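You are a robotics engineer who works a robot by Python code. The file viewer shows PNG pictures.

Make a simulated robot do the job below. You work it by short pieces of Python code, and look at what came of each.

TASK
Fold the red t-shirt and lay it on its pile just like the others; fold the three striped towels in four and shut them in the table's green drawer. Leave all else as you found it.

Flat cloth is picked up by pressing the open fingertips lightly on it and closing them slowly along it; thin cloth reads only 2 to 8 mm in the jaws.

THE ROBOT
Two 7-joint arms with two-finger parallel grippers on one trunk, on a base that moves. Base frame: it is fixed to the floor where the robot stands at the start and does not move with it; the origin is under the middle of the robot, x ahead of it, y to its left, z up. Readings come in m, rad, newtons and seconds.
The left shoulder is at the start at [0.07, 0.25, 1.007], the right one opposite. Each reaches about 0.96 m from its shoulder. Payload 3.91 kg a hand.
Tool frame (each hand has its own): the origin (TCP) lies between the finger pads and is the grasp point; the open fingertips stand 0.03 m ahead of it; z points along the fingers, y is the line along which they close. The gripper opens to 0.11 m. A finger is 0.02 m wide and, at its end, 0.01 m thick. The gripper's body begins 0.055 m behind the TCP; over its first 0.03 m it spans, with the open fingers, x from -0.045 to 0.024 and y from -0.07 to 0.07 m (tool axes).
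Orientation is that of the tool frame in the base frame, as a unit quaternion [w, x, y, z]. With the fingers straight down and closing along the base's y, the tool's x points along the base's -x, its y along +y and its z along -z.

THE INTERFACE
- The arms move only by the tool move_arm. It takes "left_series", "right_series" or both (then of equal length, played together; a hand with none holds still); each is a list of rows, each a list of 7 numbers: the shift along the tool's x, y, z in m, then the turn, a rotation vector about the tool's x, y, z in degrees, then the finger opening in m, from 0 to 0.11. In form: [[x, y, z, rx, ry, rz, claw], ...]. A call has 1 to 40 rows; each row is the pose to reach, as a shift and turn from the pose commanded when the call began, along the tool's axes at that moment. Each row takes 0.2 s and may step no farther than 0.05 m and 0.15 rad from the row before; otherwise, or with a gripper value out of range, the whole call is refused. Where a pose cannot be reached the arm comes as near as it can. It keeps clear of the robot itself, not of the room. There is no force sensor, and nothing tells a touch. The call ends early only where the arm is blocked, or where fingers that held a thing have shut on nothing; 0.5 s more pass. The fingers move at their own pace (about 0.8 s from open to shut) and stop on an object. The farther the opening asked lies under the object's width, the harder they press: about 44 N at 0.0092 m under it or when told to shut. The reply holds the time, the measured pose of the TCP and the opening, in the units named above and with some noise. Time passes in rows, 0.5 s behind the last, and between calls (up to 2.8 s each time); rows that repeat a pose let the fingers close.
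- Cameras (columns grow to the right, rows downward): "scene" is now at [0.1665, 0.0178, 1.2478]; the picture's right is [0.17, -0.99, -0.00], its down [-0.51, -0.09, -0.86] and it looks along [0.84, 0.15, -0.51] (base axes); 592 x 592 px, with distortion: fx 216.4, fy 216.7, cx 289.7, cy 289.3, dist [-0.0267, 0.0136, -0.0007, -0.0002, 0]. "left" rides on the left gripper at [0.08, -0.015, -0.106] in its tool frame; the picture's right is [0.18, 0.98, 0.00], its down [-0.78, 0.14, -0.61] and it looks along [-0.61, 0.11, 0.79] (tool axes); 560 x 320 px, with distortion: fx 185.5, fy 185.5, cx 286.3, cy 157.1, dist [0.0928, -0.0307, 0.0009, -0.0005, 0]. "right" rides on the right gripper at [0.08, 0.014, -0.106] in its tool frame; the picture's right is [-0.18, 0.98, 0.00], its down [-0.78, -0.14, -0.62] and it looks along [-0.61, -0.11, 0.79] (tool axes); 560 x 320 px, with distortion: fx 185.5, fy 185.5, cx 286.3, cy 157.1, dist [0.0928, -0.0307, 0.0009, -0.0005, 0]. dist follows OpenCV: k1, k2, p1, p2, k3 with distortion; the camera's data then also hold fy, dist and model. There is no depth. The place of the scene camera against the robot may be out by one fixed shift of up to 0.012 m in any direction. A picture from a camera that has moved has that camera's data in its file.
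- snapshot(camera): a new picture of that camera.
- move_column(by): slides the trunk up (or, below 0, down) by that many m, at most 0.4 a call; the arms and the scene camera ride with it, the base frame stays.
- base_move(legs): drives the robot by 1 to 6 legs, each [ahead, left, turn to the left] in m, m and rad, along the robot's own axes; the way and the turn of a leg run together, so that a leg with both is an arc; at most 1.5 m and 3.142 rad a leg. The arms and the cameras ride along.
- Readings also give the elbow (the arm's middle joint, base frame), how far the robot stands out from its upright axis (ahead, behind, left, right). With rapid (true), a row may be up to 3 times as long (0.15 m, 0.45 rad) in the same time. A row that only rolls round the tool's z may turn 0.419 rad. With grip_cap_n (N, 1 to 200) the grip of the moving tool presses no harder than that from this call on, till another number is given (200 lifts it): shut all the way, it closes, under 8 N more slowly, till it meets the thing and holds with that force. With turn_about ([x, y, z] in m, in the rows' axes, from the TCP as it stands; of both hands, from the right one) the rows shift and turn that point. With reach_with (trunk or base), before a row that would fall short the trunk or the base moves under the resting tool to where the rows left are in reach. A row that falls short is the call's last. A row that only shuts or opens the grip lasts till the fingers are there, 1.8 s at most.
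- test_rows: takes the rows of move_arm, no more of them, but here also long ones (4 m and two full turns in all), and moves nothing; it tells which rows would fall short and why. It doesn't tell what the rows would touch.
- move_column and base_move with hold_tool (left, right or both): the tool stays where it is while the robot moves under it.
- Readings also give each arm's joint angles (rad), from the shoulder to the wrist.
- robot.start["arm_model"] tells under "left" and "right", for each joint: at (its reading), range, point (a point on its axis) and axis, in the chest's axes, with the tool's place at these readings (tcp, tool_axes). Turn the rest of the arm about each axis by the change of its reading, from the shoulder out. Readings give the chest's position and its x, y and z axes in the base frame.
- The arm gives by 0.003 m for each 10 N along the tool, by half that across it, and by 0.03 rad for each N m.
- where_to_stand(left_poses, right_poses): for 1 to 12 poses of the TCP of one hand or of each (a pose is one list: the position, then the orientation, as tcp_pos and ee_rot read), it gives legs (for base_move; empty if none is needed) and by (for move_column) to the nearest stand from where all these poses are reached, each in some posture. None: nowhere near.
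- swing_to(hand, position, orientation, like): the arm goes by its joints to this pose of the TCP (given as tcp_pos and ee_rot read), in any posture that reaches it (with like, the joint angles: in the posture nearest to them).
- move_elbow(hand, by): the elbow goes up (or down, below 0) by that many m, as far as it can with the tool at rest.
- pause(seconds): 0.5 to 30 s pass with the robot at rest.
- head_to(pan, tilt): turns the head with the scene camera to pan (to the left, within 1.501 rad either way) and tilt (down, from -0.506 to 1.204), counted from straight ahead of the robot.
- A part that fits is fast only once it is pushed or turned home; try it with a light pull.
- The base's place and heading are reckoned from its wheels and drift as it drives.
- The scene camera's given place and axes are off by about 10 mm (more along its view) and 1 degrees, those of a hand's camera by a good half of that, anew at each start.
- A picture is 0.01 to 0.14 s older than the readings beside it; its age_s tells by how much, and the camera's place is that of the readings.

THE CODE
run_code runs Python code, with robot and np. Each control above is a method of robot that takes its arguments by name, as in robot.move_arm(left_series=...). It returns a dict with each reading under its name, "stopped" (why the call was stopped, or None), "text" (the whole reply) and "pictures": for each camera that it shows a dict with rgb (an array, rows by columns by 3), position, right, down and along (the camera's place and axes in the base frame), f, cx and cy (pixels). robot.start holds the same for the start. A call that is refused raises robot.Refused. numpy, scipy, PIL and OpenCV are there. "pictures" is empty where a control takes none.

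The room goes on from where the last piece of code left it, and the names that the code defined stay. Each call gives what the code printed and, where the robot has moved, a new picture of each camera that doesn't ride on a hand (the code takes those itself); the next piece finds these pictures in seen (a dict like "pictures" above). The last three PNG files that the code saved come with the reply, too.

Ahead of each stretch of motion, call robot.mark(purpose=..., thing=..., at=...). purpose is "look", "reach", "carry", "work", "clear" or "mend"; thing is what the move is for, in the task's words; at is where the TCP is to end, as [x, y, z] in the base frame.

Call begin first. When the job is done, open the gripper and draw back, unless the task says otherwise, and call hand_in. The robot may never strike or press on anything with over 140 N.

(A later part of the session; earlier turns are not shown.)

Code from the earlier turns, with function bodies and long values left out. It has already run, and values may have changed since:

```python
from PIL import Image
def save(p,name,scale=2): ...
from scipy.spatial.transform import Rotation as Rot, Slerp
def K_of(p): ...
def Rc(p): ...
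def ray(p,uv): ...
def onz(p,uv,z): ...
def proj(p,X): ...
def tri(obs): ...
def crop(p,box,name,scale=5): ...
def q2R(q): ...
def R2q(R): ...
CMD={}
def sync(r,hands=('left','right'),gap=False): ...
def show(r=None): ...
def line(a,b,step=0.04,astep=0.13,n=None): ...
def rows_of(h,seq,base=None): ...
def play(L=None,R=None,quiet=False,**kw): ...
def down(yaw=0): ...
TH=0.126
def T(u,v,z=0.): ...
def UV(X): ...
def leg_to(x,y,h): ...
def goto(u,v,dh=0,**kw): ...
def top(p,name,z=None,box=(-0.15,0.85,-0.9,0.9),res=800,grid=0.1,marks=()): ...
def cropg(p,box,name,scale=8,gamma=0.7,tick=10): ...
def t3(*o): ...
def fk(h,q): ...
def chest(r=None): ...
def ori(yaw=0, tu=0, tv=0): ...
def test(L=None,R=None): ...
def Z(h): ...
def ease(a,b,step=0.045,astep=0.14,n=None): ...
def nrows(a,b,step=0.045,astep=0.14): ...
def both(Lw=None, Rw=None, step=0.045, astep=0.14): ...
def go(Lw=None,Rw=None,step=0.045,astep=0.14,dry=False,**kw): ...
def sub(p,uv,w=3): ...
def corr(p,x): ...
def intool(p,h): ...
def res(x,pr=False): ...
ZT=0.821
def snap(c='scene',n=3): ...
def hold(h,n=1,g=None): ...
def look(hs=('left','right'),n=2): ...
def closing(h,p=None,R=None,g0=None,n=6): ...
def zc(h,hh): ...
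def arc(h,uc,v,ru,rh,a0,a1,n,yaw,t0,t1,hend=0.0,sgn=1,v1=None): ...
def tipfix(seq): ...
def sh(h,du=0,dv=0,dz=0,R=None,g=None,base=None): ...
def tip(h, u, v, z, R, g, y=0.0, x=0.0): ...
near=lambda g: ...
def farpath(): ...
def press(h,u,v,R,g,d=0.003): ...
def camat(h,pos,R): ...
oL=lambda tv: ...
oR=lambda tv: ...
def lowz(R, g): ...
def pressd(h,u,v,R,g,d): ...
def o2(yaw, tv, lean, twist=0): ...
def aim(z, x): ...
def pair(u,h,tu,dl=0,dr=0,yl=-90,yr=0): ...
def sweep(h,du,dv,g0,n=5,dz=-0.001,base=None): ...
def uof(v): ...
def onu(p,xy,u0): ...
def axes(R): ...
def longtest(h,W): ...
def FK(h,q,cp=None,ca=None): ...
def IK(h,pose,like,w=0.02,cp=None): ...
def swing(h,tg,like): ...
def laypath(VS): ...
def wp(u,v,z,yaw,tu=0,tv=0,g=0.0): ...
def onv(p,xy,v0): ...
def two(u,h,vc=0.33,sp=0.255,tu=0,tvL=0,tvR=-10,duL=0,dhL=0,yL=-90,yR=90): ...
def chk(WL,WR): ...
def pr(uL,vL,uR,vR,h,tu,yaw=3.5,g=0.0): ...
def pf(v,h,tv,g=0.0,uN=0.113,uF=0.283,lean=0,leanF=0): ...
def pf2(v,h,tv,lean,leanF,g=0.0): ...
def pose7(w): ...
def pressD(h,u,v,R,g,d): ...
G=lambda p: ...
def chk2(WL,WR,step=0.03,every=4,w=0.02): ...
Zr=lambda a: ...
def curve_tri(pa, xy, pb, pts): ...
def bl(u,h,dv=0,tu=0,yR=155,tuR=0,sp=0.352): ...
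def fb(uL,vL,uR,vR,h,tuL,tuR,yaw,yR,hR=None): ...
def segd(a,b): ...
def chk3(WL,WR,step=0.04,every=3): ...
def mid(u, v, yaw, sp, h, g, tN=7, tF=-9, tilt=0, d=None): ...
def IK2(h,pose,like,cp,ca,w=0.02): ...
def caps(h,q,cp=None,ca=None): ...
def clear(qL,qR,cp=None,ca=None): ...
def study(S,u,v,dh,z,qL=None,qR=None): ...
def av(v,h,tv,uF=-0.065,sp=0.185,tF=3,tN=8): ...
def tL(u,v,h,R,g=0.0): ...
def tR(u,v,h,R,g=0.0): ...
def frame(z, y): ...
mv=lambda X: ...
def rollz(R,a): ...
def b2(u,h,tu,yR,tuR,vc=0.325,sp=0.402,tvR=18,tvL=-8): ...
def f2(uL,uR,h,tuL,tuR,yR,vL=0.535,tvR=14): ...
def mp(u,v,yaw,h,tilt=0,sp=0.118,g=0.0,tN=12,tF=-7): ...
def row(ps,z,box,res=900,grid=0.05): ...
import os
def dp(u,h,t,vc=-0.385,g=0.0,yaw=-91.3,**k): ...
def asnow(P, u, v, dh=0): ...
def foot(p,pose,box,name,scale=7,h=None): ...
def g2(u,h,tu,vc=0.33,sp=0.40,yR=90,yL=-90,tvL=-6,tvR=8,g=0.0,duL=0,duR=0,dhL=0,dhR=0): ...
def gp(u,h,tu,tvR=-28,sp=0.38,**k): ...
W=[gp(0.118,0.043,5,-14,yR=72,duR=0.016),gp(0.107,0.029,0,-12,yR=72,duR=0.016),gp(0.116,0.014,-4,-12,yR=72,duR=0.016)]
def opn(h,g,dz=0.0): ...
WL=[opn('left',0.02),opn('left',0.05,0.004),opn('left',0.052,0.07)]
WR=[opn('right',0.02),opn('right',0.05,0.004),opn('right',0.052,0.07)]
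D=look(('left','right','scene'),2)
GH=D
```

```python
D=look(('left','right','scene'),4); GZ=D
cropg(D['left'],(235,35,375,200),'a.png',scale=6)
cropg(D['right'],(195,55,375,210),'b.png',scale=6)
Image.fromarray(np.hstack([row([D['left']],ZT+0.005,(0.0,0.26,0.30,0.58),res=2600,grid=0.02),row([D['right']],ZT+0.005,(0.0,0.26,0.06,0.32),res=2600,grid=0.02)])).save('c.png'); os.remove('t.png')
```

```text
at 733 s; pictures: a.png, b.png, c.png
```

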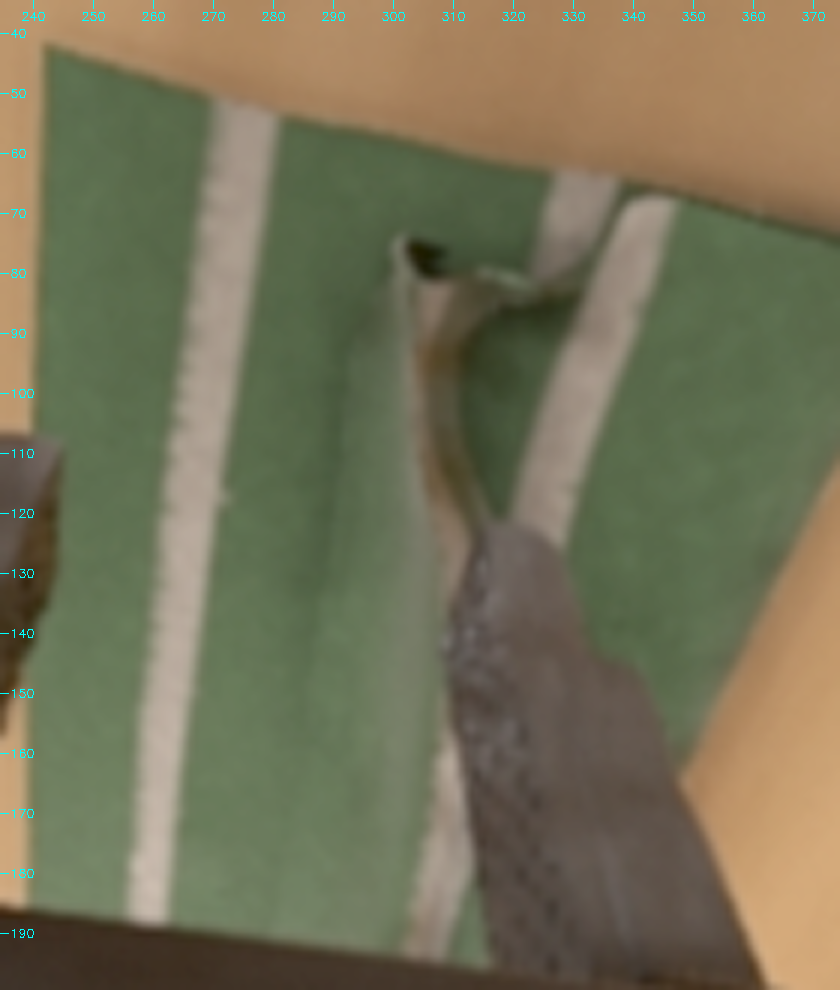

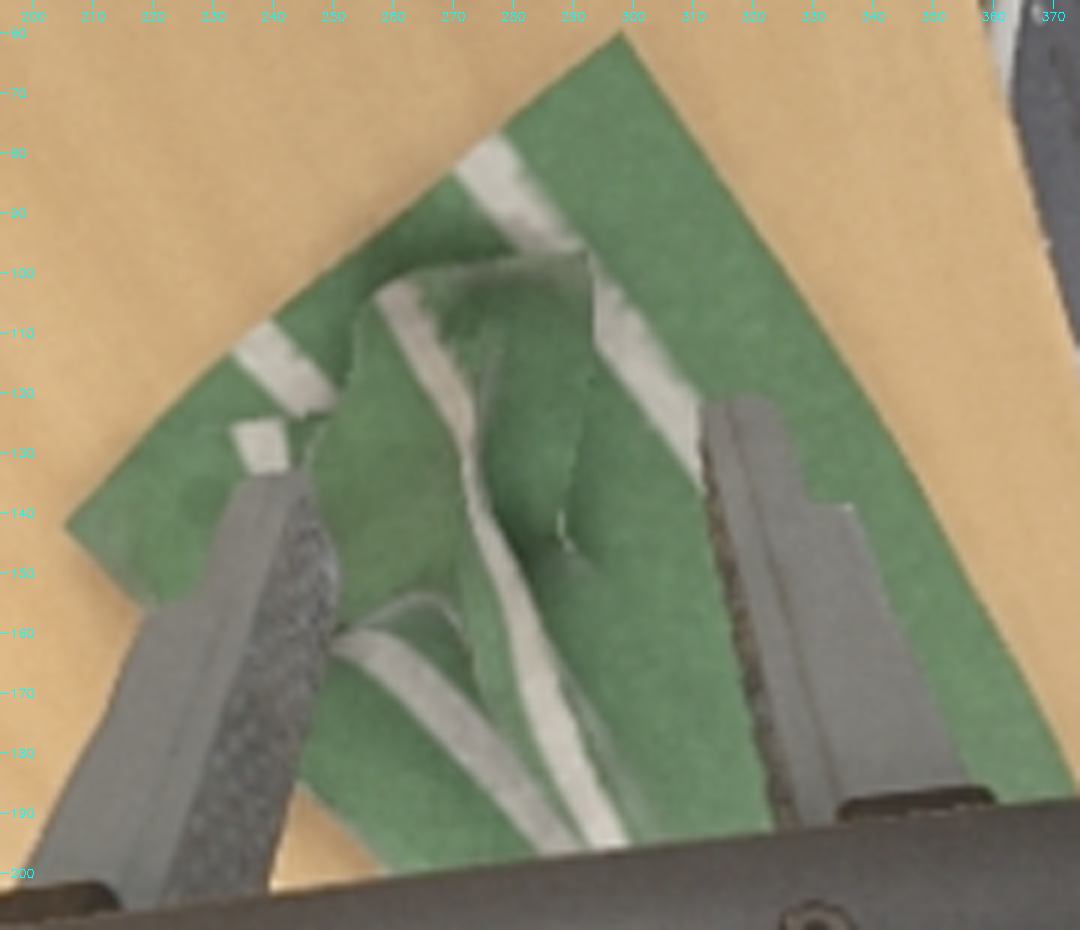

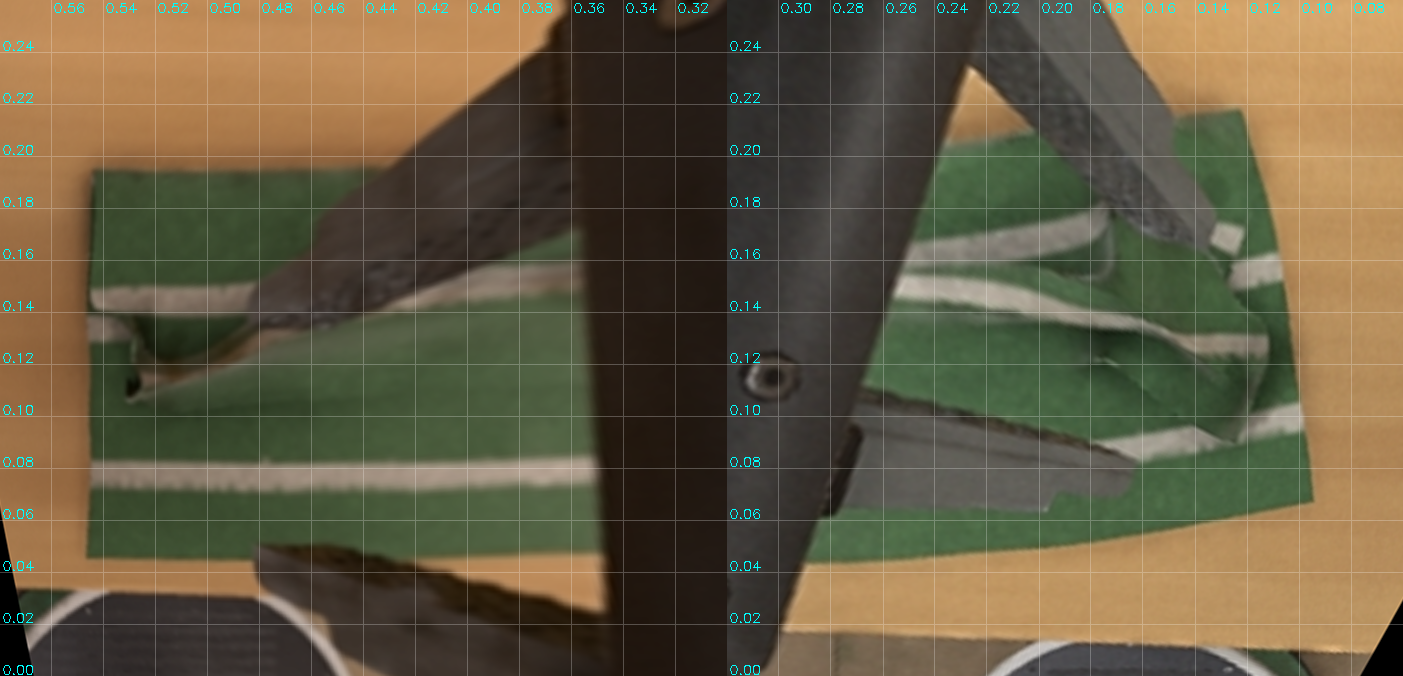

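```python
RL=ori(-90,0,0); RR=Zr(3)*ori(90,0,0)
WL=[tL(0.125,0.46,0.06,RL,0.044),tL(0.136,0.445,0.035,RL,0.04)]; WR=[tR(0.13,0.21,0.065,RR,0.044),tR(0.146,0.235,0.035,RR,0.04)]
robot.mark(purpose='mend',thing='green striped towel',at=[float(x) for x in WL[-1][0]])
t=go(WL,WR,dry=True); print(t['text'])
r=go(WL,WR,step=[0.03,0.018])
D=look(('left','right'),4); GZ2=D
def enh(n):
    a=np.array(Image.open(n)).astype(float); lo,hi=np.percentile(a[...,1],[3,80]); Image.fromarray(np.clip((a-lo*0.8)/(hi-lo*0.8)*200,0,255).astype(np.uint8)).save(n)
foot(D['left'],pressd('left',0.136,0.445,RL,0.04,0),(215,20,365,190),'a.png',scale=6); foot(D['right'],pressd('right',0.146,0.235,RR,0.04,0),(200,20,350,190),'b.png',scale=6)
enh('a.png'); enh('b.png')
```

```text
every row is in reach
every row is in reach
left [0.8082 0.654  0.8852] cmd [0.8073 0.6536 0.886 ] gap 0.04 roterr 0.2 elbow [0.588, 0.9361, 1.1792] q [0.932, 0.525, -1.499, 1.562, 1.011, -1.325, -0.478]
right [0.8436 0.4472 0.8898] cmd [0.8436 0.4465 0.889 ] gap 0.0412 roterr 0.3 elbow [0.7589, 0.1391, 1.274] q [1.281, 0.372, -1.993, 1.497, 1.297, -1.033, -0.37]
t 735.4 base [0.2846, 0.4624, 0.116] chest [0.2915, 0.4635, 1.3897] stopped None
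at 735 s; pictures: scene, hands.png, a.png, b.png
```

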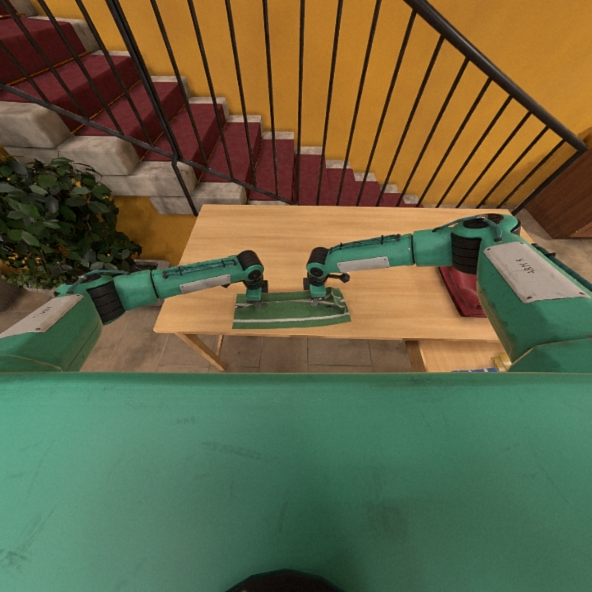

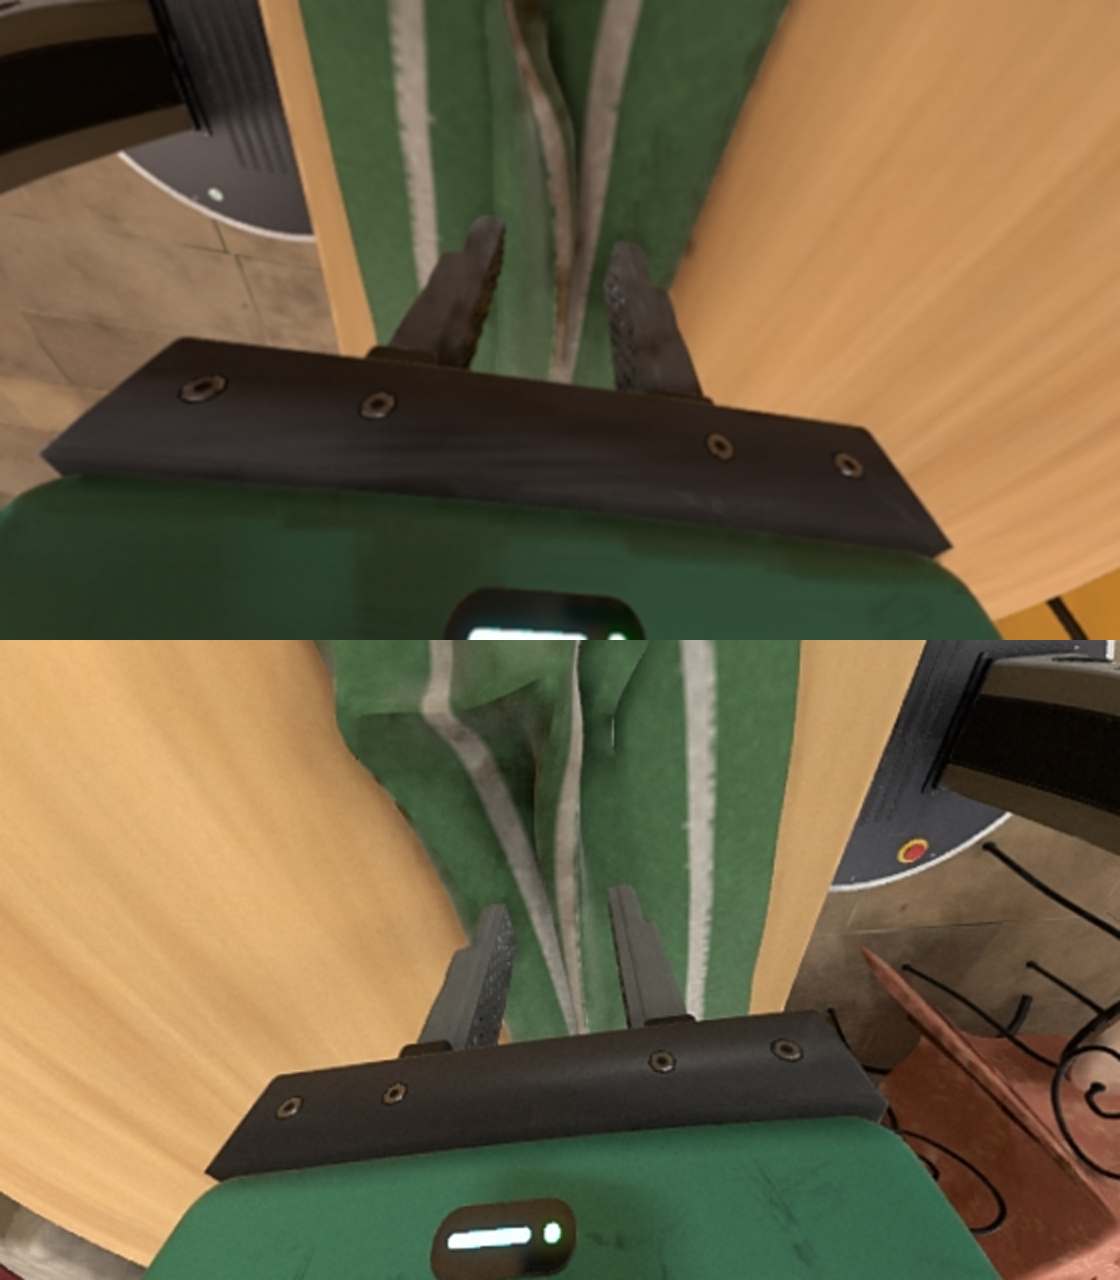

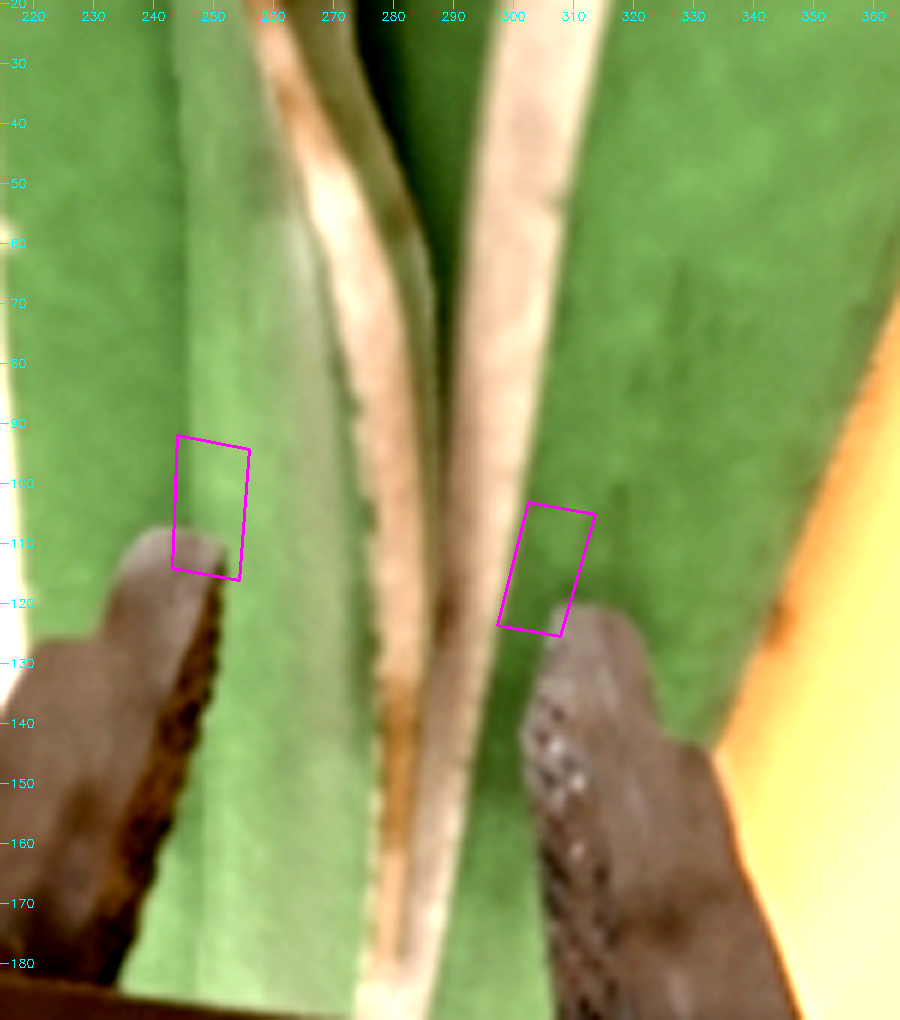

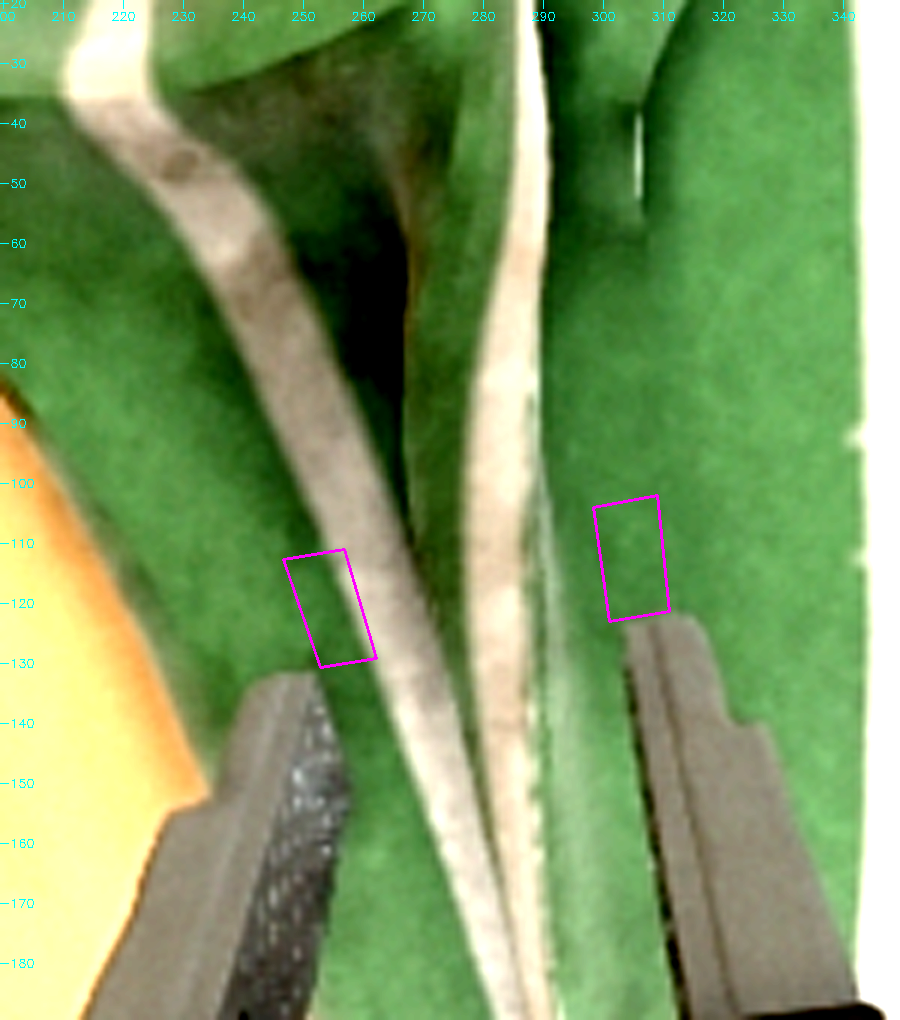

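```python
PL=pressd('left',0.140,0.445,RL,0.04,0.001); PR=pressd('right',0.149,0.237,RR,0.04,-0.003)
r=go([sh('left',dz=0.012,base=PL),PL],[sh('right',dz=0.012,base=PR),PR],step=[0.012,0.006])
D=look(('left','right'),3)
cropg(D['left'],(215,20,365,190),'a.png',scale=5); cropg(D['right'],(200,20,350,190),'b.png',scale=5); enh('a.png'); enh('b.png')
Image.fromarray(np.hstack([np.array(Image.open(n)) for n in('a.png','b.png')])).save('a.png'); os.remove('b.png')
```

```text
left [0.8124 0.6545 0.8504] cmd [0.8113 0.6541 0.849 ] gap 0.04 roterr 0.4 elbow [0.5901, 0.9239, 1.169] q [0.911, 0.49, -1.531, 1.466, 1.002, -1.255, -0.511]
right [0.8474 0.4494 0.8563] cmd [0.8463 0.4488 0.856 ] gap 0.0382 roterr 0.1 elbow [0.756, 0.154, 1.2549] q [1.234, 0.332, -2.014, 1.401, 1.297, -0.993, -0.403]
t 737.9 base [0.2846, 0.4624, 0.116] chest [0.2909, 0.4637, 1.3897] stopped None
at 738 s; pictures: scene, hands.png, a.png
```

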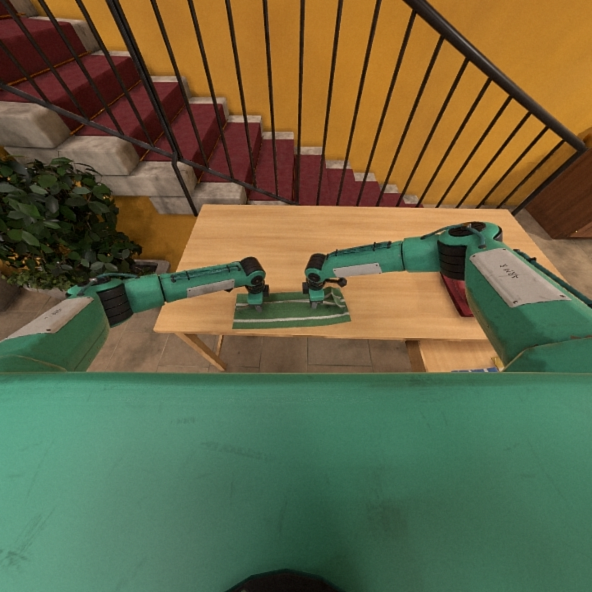

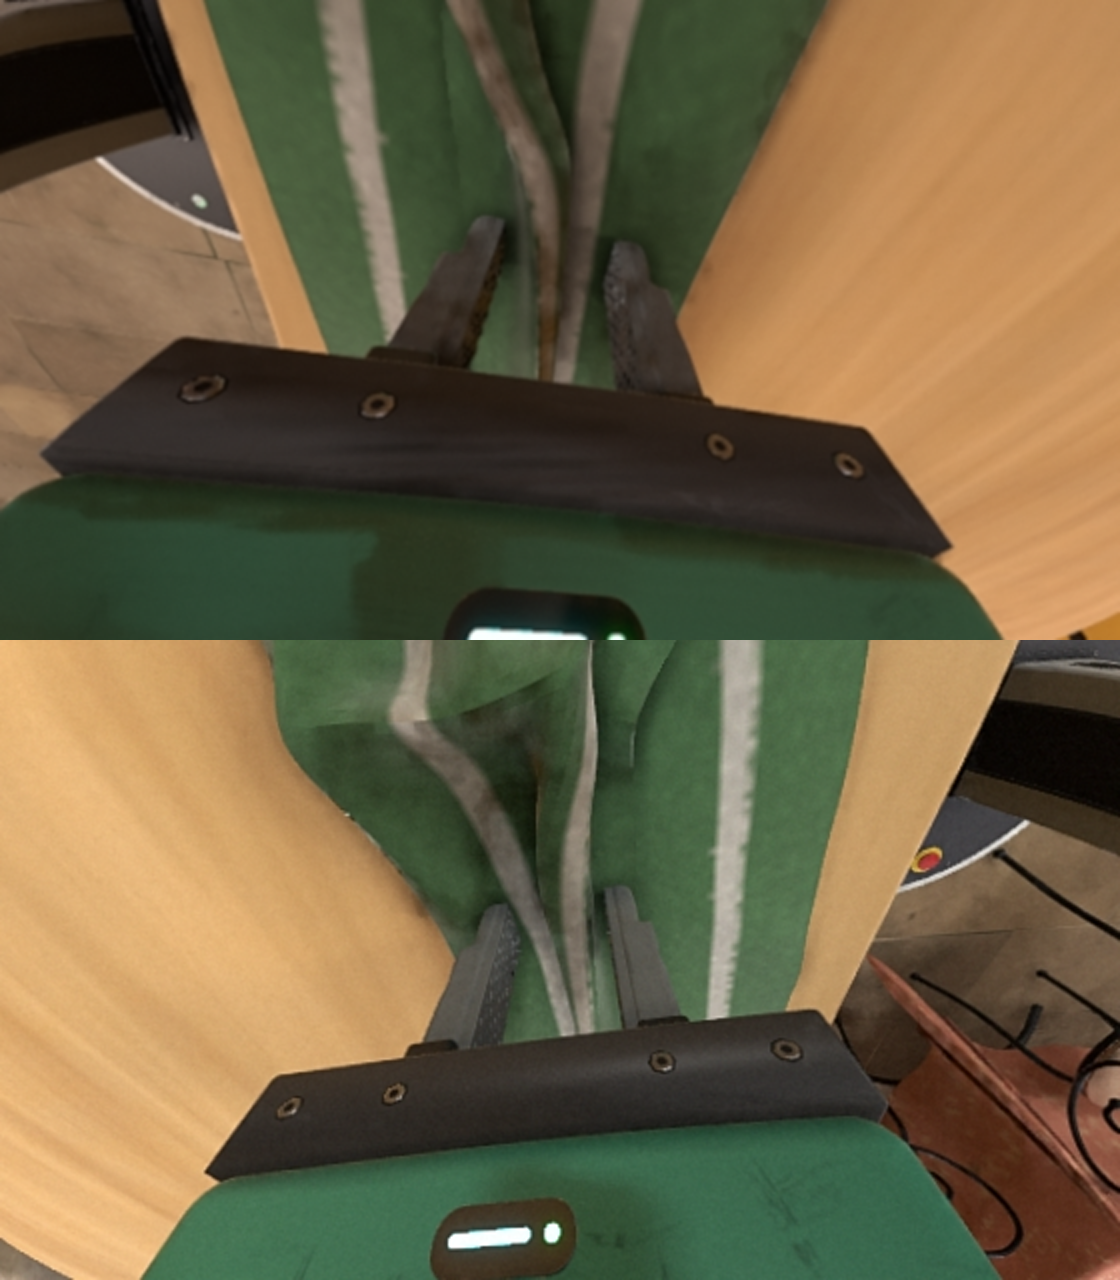

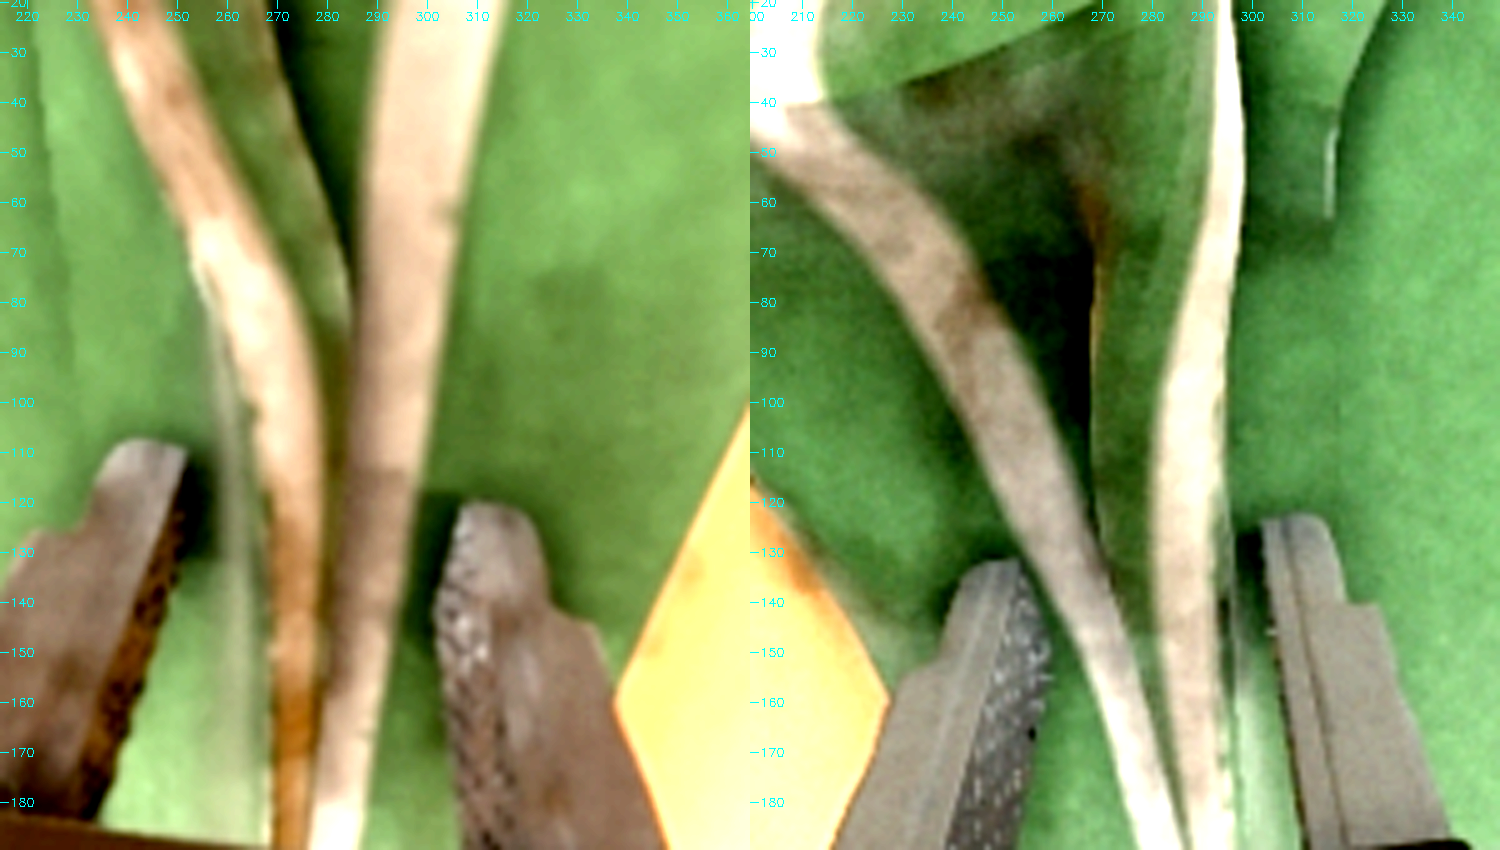

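```python
def spread(h,g1,dz,n=7):
    p,R,g0=CMD[h]; y=R.apply([0,1,0]); e=T(1,0,0)-T(0,0,0); y=y*np.sign(y@e); p=p+np.array([0,0,dz])
    return [(p,R,g0)]+[(p-y*(g-g0)/2,R,g) for g in np.linspace(g0,g1,n+1)[1:]]
r=play(spread('left',0.084,-0.0015),spread('right',0.085,-0.003))
D=look(('left','right','scene'),3)
top(D['scene'],'b.png',box=(-0.0,0.3,0.05,0.6),res=2000,grid=0.05)
```

```text
left [0.7919 0.6516 0.8504] cmd [0.7894 0.6513 0.8475] gap 0.0836 roterr 0.4 elbow [0.5798, 0.9329, 1.166] q [0.89, 0.52, -1.536, 1.536, 0.967, -1.255, -0.464]
right [0.8266 0.4456 0.8559] cmd [0.8242 0.4449 0.853 ] gap 0.0852 roterr 0.2 elbow [0.7541, 0.144, 1.254] q [1.23, 0.356, -2.023, 1.475, 1.246, -0.991, -0.337]
t 739.9 base [0.2846, 0.4624, 0.116] chest [0.2909, 0.4636, 1.3897] stopped None
at 740 s; pictures: scene, hands.png, b.png
```

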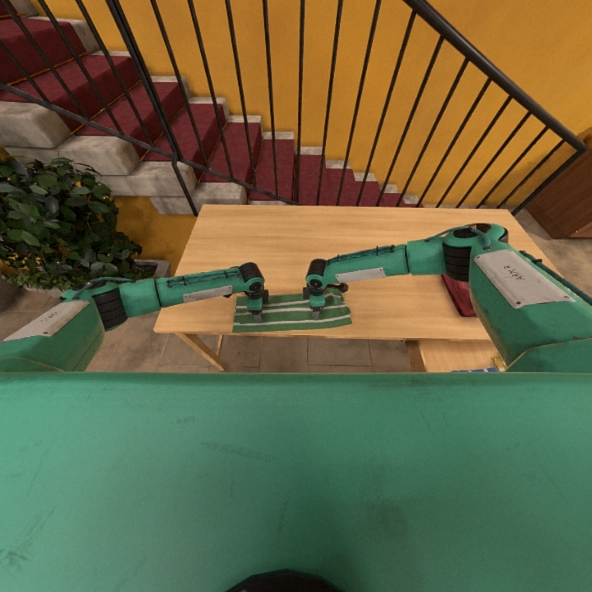

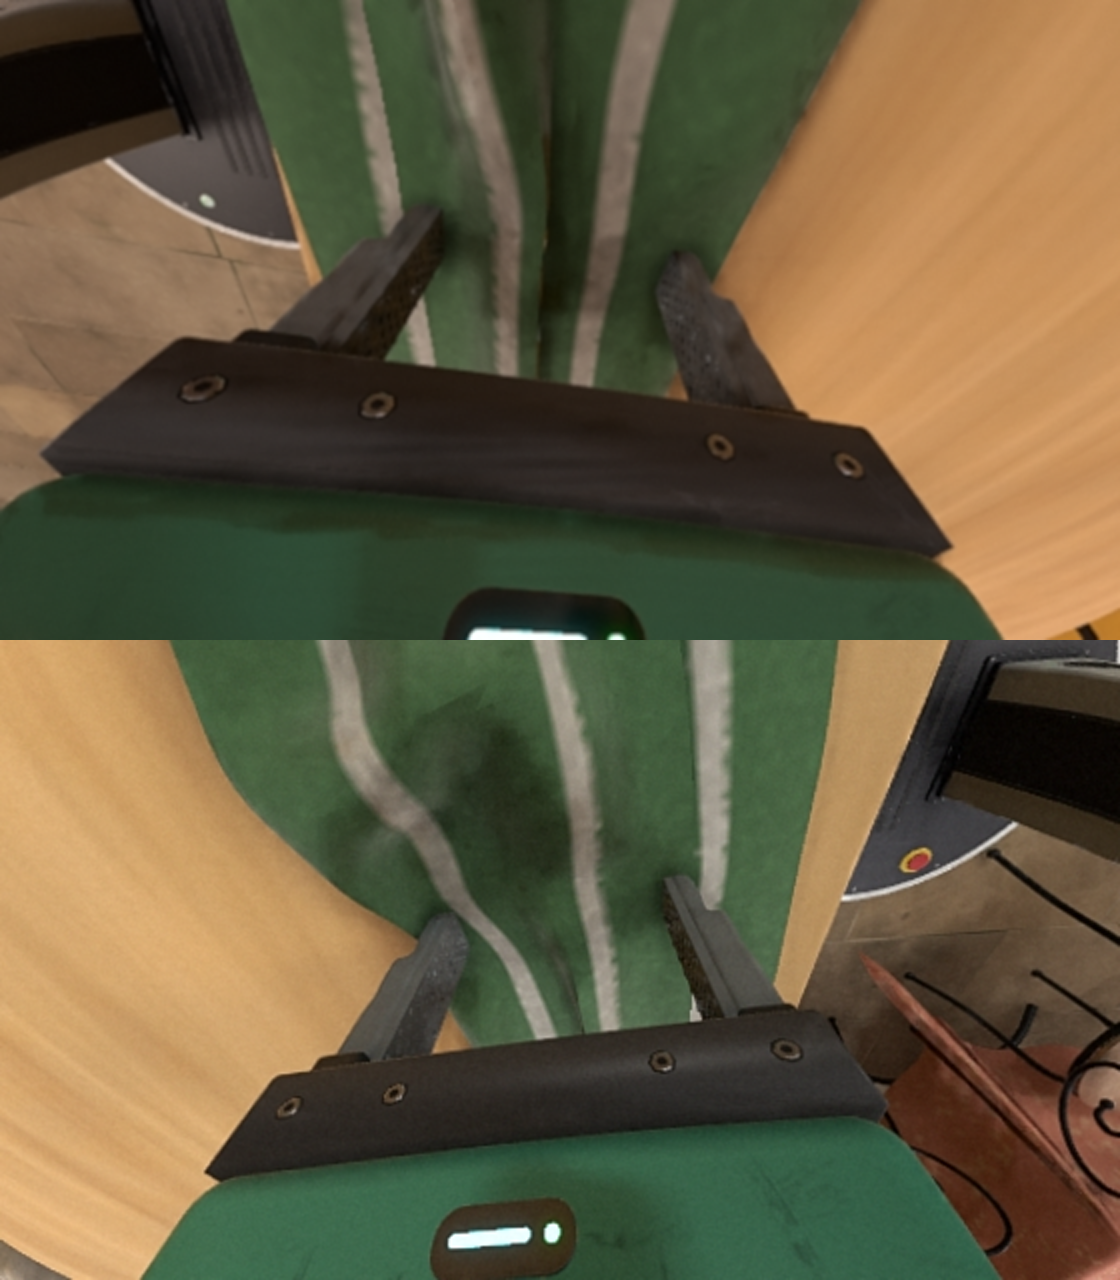

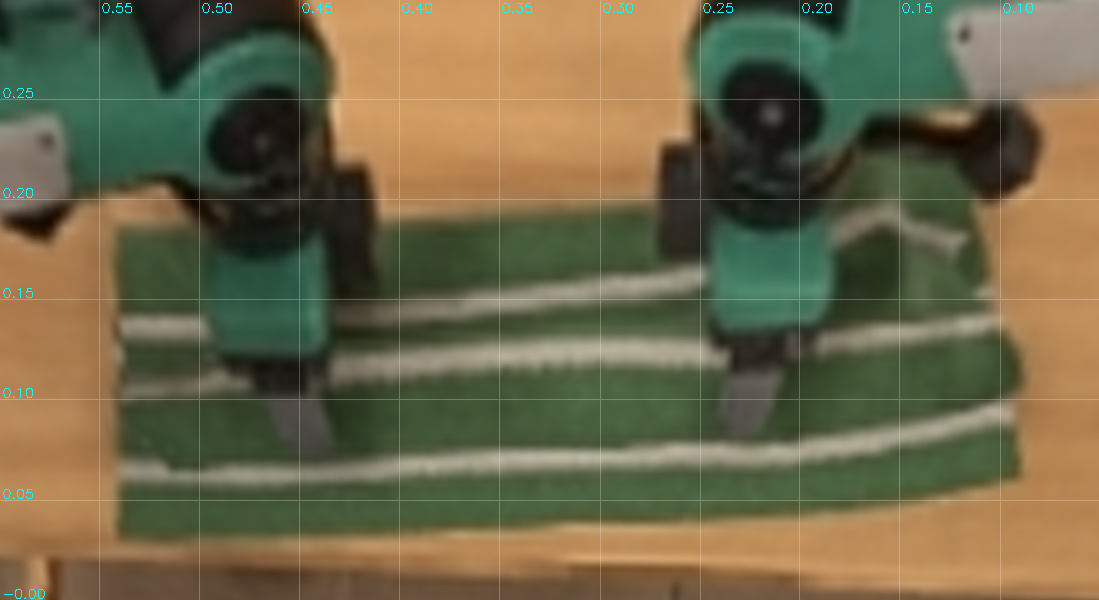

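```python
def spread2(h,g1,dz,tilt,frac,n=5):
    p,R,g0=CMD[h]; y=R.apply([0,1,0]); e=T(1,0,0)-T(0,0,0); y=y*np.sign(y@e)
    tp=p+R.apply([0,0,0.03])+np.array([0,0,dz]); R2=Rot.from_rotvec(np.radians(-tilt)*(T(0,1,0)-T(0,0,0)))*R; p=tp-R2.apply([0,0,0.03])
    return [(p,R2,g0)]+[(p-y*(g-g0)*frac,R2,g) for g in np.linspace(g0,g1,n+1)[1:]]
SL=spread2('left',0.11,0.0,-0.6,0.2); SR=spread2('right',0.103,0.0,-0.6,0.2)
print((Rot.from_euler('z',-TH)*SL[0][1]).apply([0,0,1]))
r=play(SL,SR)
D=look(('left','right','scene'),3)
top(D['scene'],'b.png',box=(-0.0,0.3,0.05,0.6),res=2000,grid=0.05)
```

```text
[-0.0105 -0.     -0.9999]
left [0.7877 0.6506 0.8503] cmd [0.7846 0.6507 0.8475] gap 0.1099 roterr 0.6 elbow [0.579, 0.9329, 1.1649] q [0.887, 0.522, -1.538, 1.545, 0.969, -1.26, -0.459]
right [0.8228 0.445  0.8559] cmd [0.821  0.4443 0.853 ] gap 0.103 roterr 0.4 elbow [0.7539, 0.1428, 1.254] q [1.229, 0.358, -2.021, 1.482, 1.248, -0.995, -0.335]
t 746.1 base [0.2846, 0.4624, 0.116] chest [0.2903, 0.4634, 1.3896] stopped None
at 746 s; pictures: scene, hands.png, b.png
```

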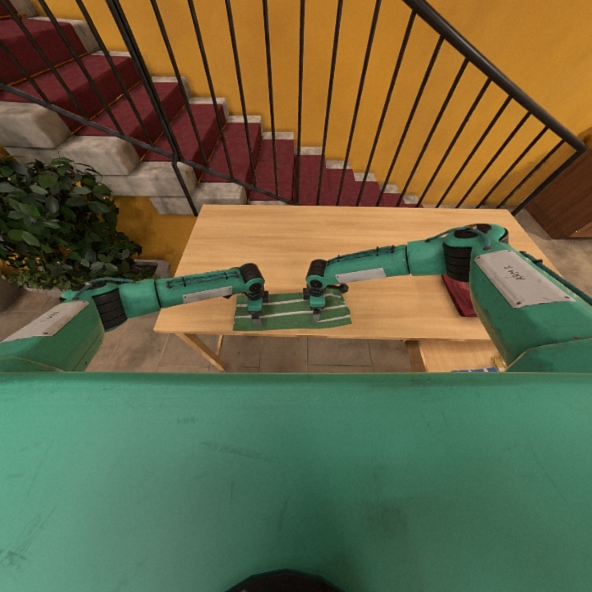

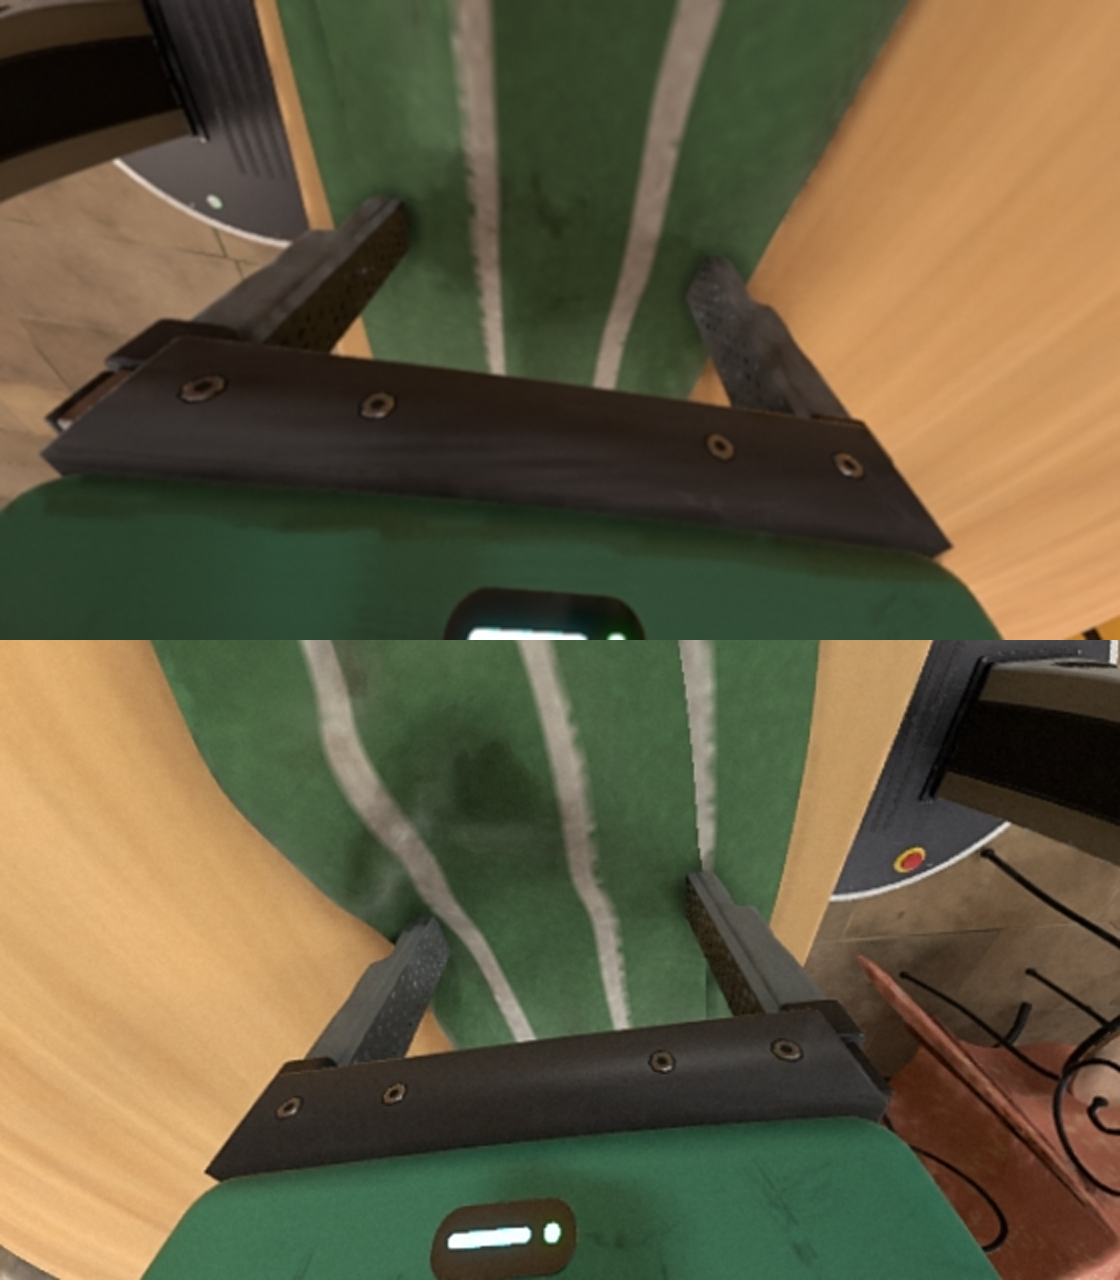

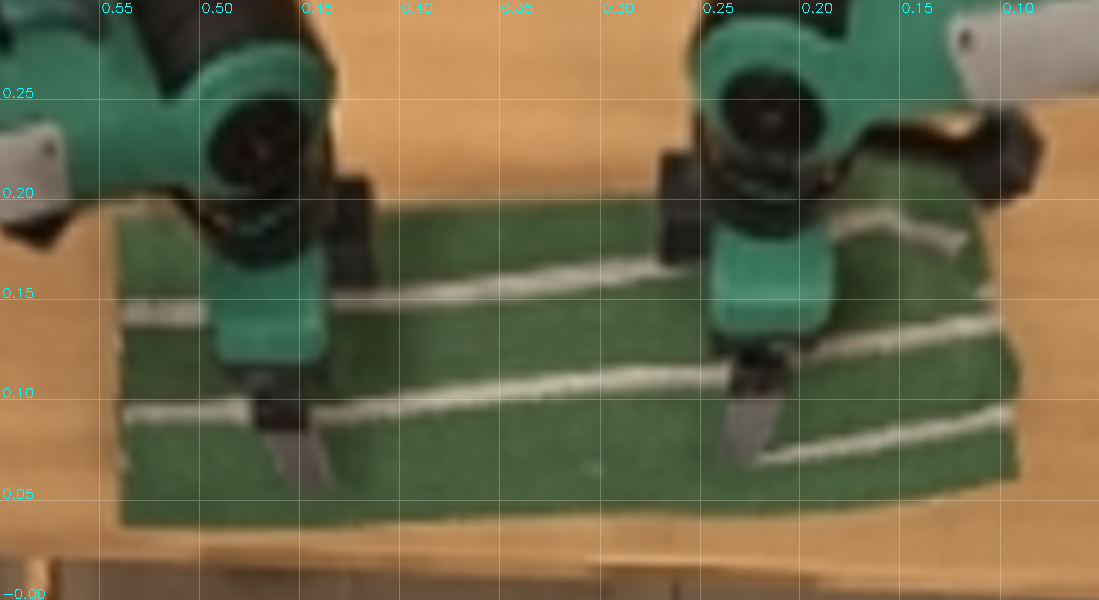

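```python
WL=[sh('left',dz=0.012),sh('left',-0.005,-0.01,0.085,g=0.09)]; WR=[sh('right',dz=0.012),sh('right',0.01,0.0,0.085,g=0.09)]
r=go(WL,WR,step=[0.012,0.04])
D=look(('left','right','scene'),3); GS=D
Image.fromarray(np.hstack([row([D['left']],ZT+0.005,(0.0,0.26,0.30,0.58),res=2600,grid=0.02),row([D['right']],ZT+0.005,(0.0,0.26,0.06,0.32),res=2600,grid=0.02)])).save('c.png'); os.remove('t.png')
top(D['scene'],'b.png',z=ZT+0.005,box=(-0.0,0.3,0.05,0.6),res=2000,grid=0.05)
```

```text
left [0.7815 0.6408 0.9314] cmd [0.7809 0.6401 0.9325] gap 0.0896 roterr 0.2 elbow [0.587, 0.9501, 1.192] q [0.965, 0.567, -1.489, 1.728, 1.031, -1.412, -0.384]
right [0.8312 0.446  0.9384] cmd [0.8309 0.4455 0.938 ] gap 0.0902 roterr 0.1 elbow [0.7638, 0.124, 1.3041] q [1.363, 0.412, -1.984, 1.627, 1.333, -1.096, -0.319]
t 747.2 base [0.2846, 0.4624, 0.116] chest [0.2916, 0.4634, 1.3889] stopped None
at 747 s; pictures: scene, hands.png, c.png, b.png
```

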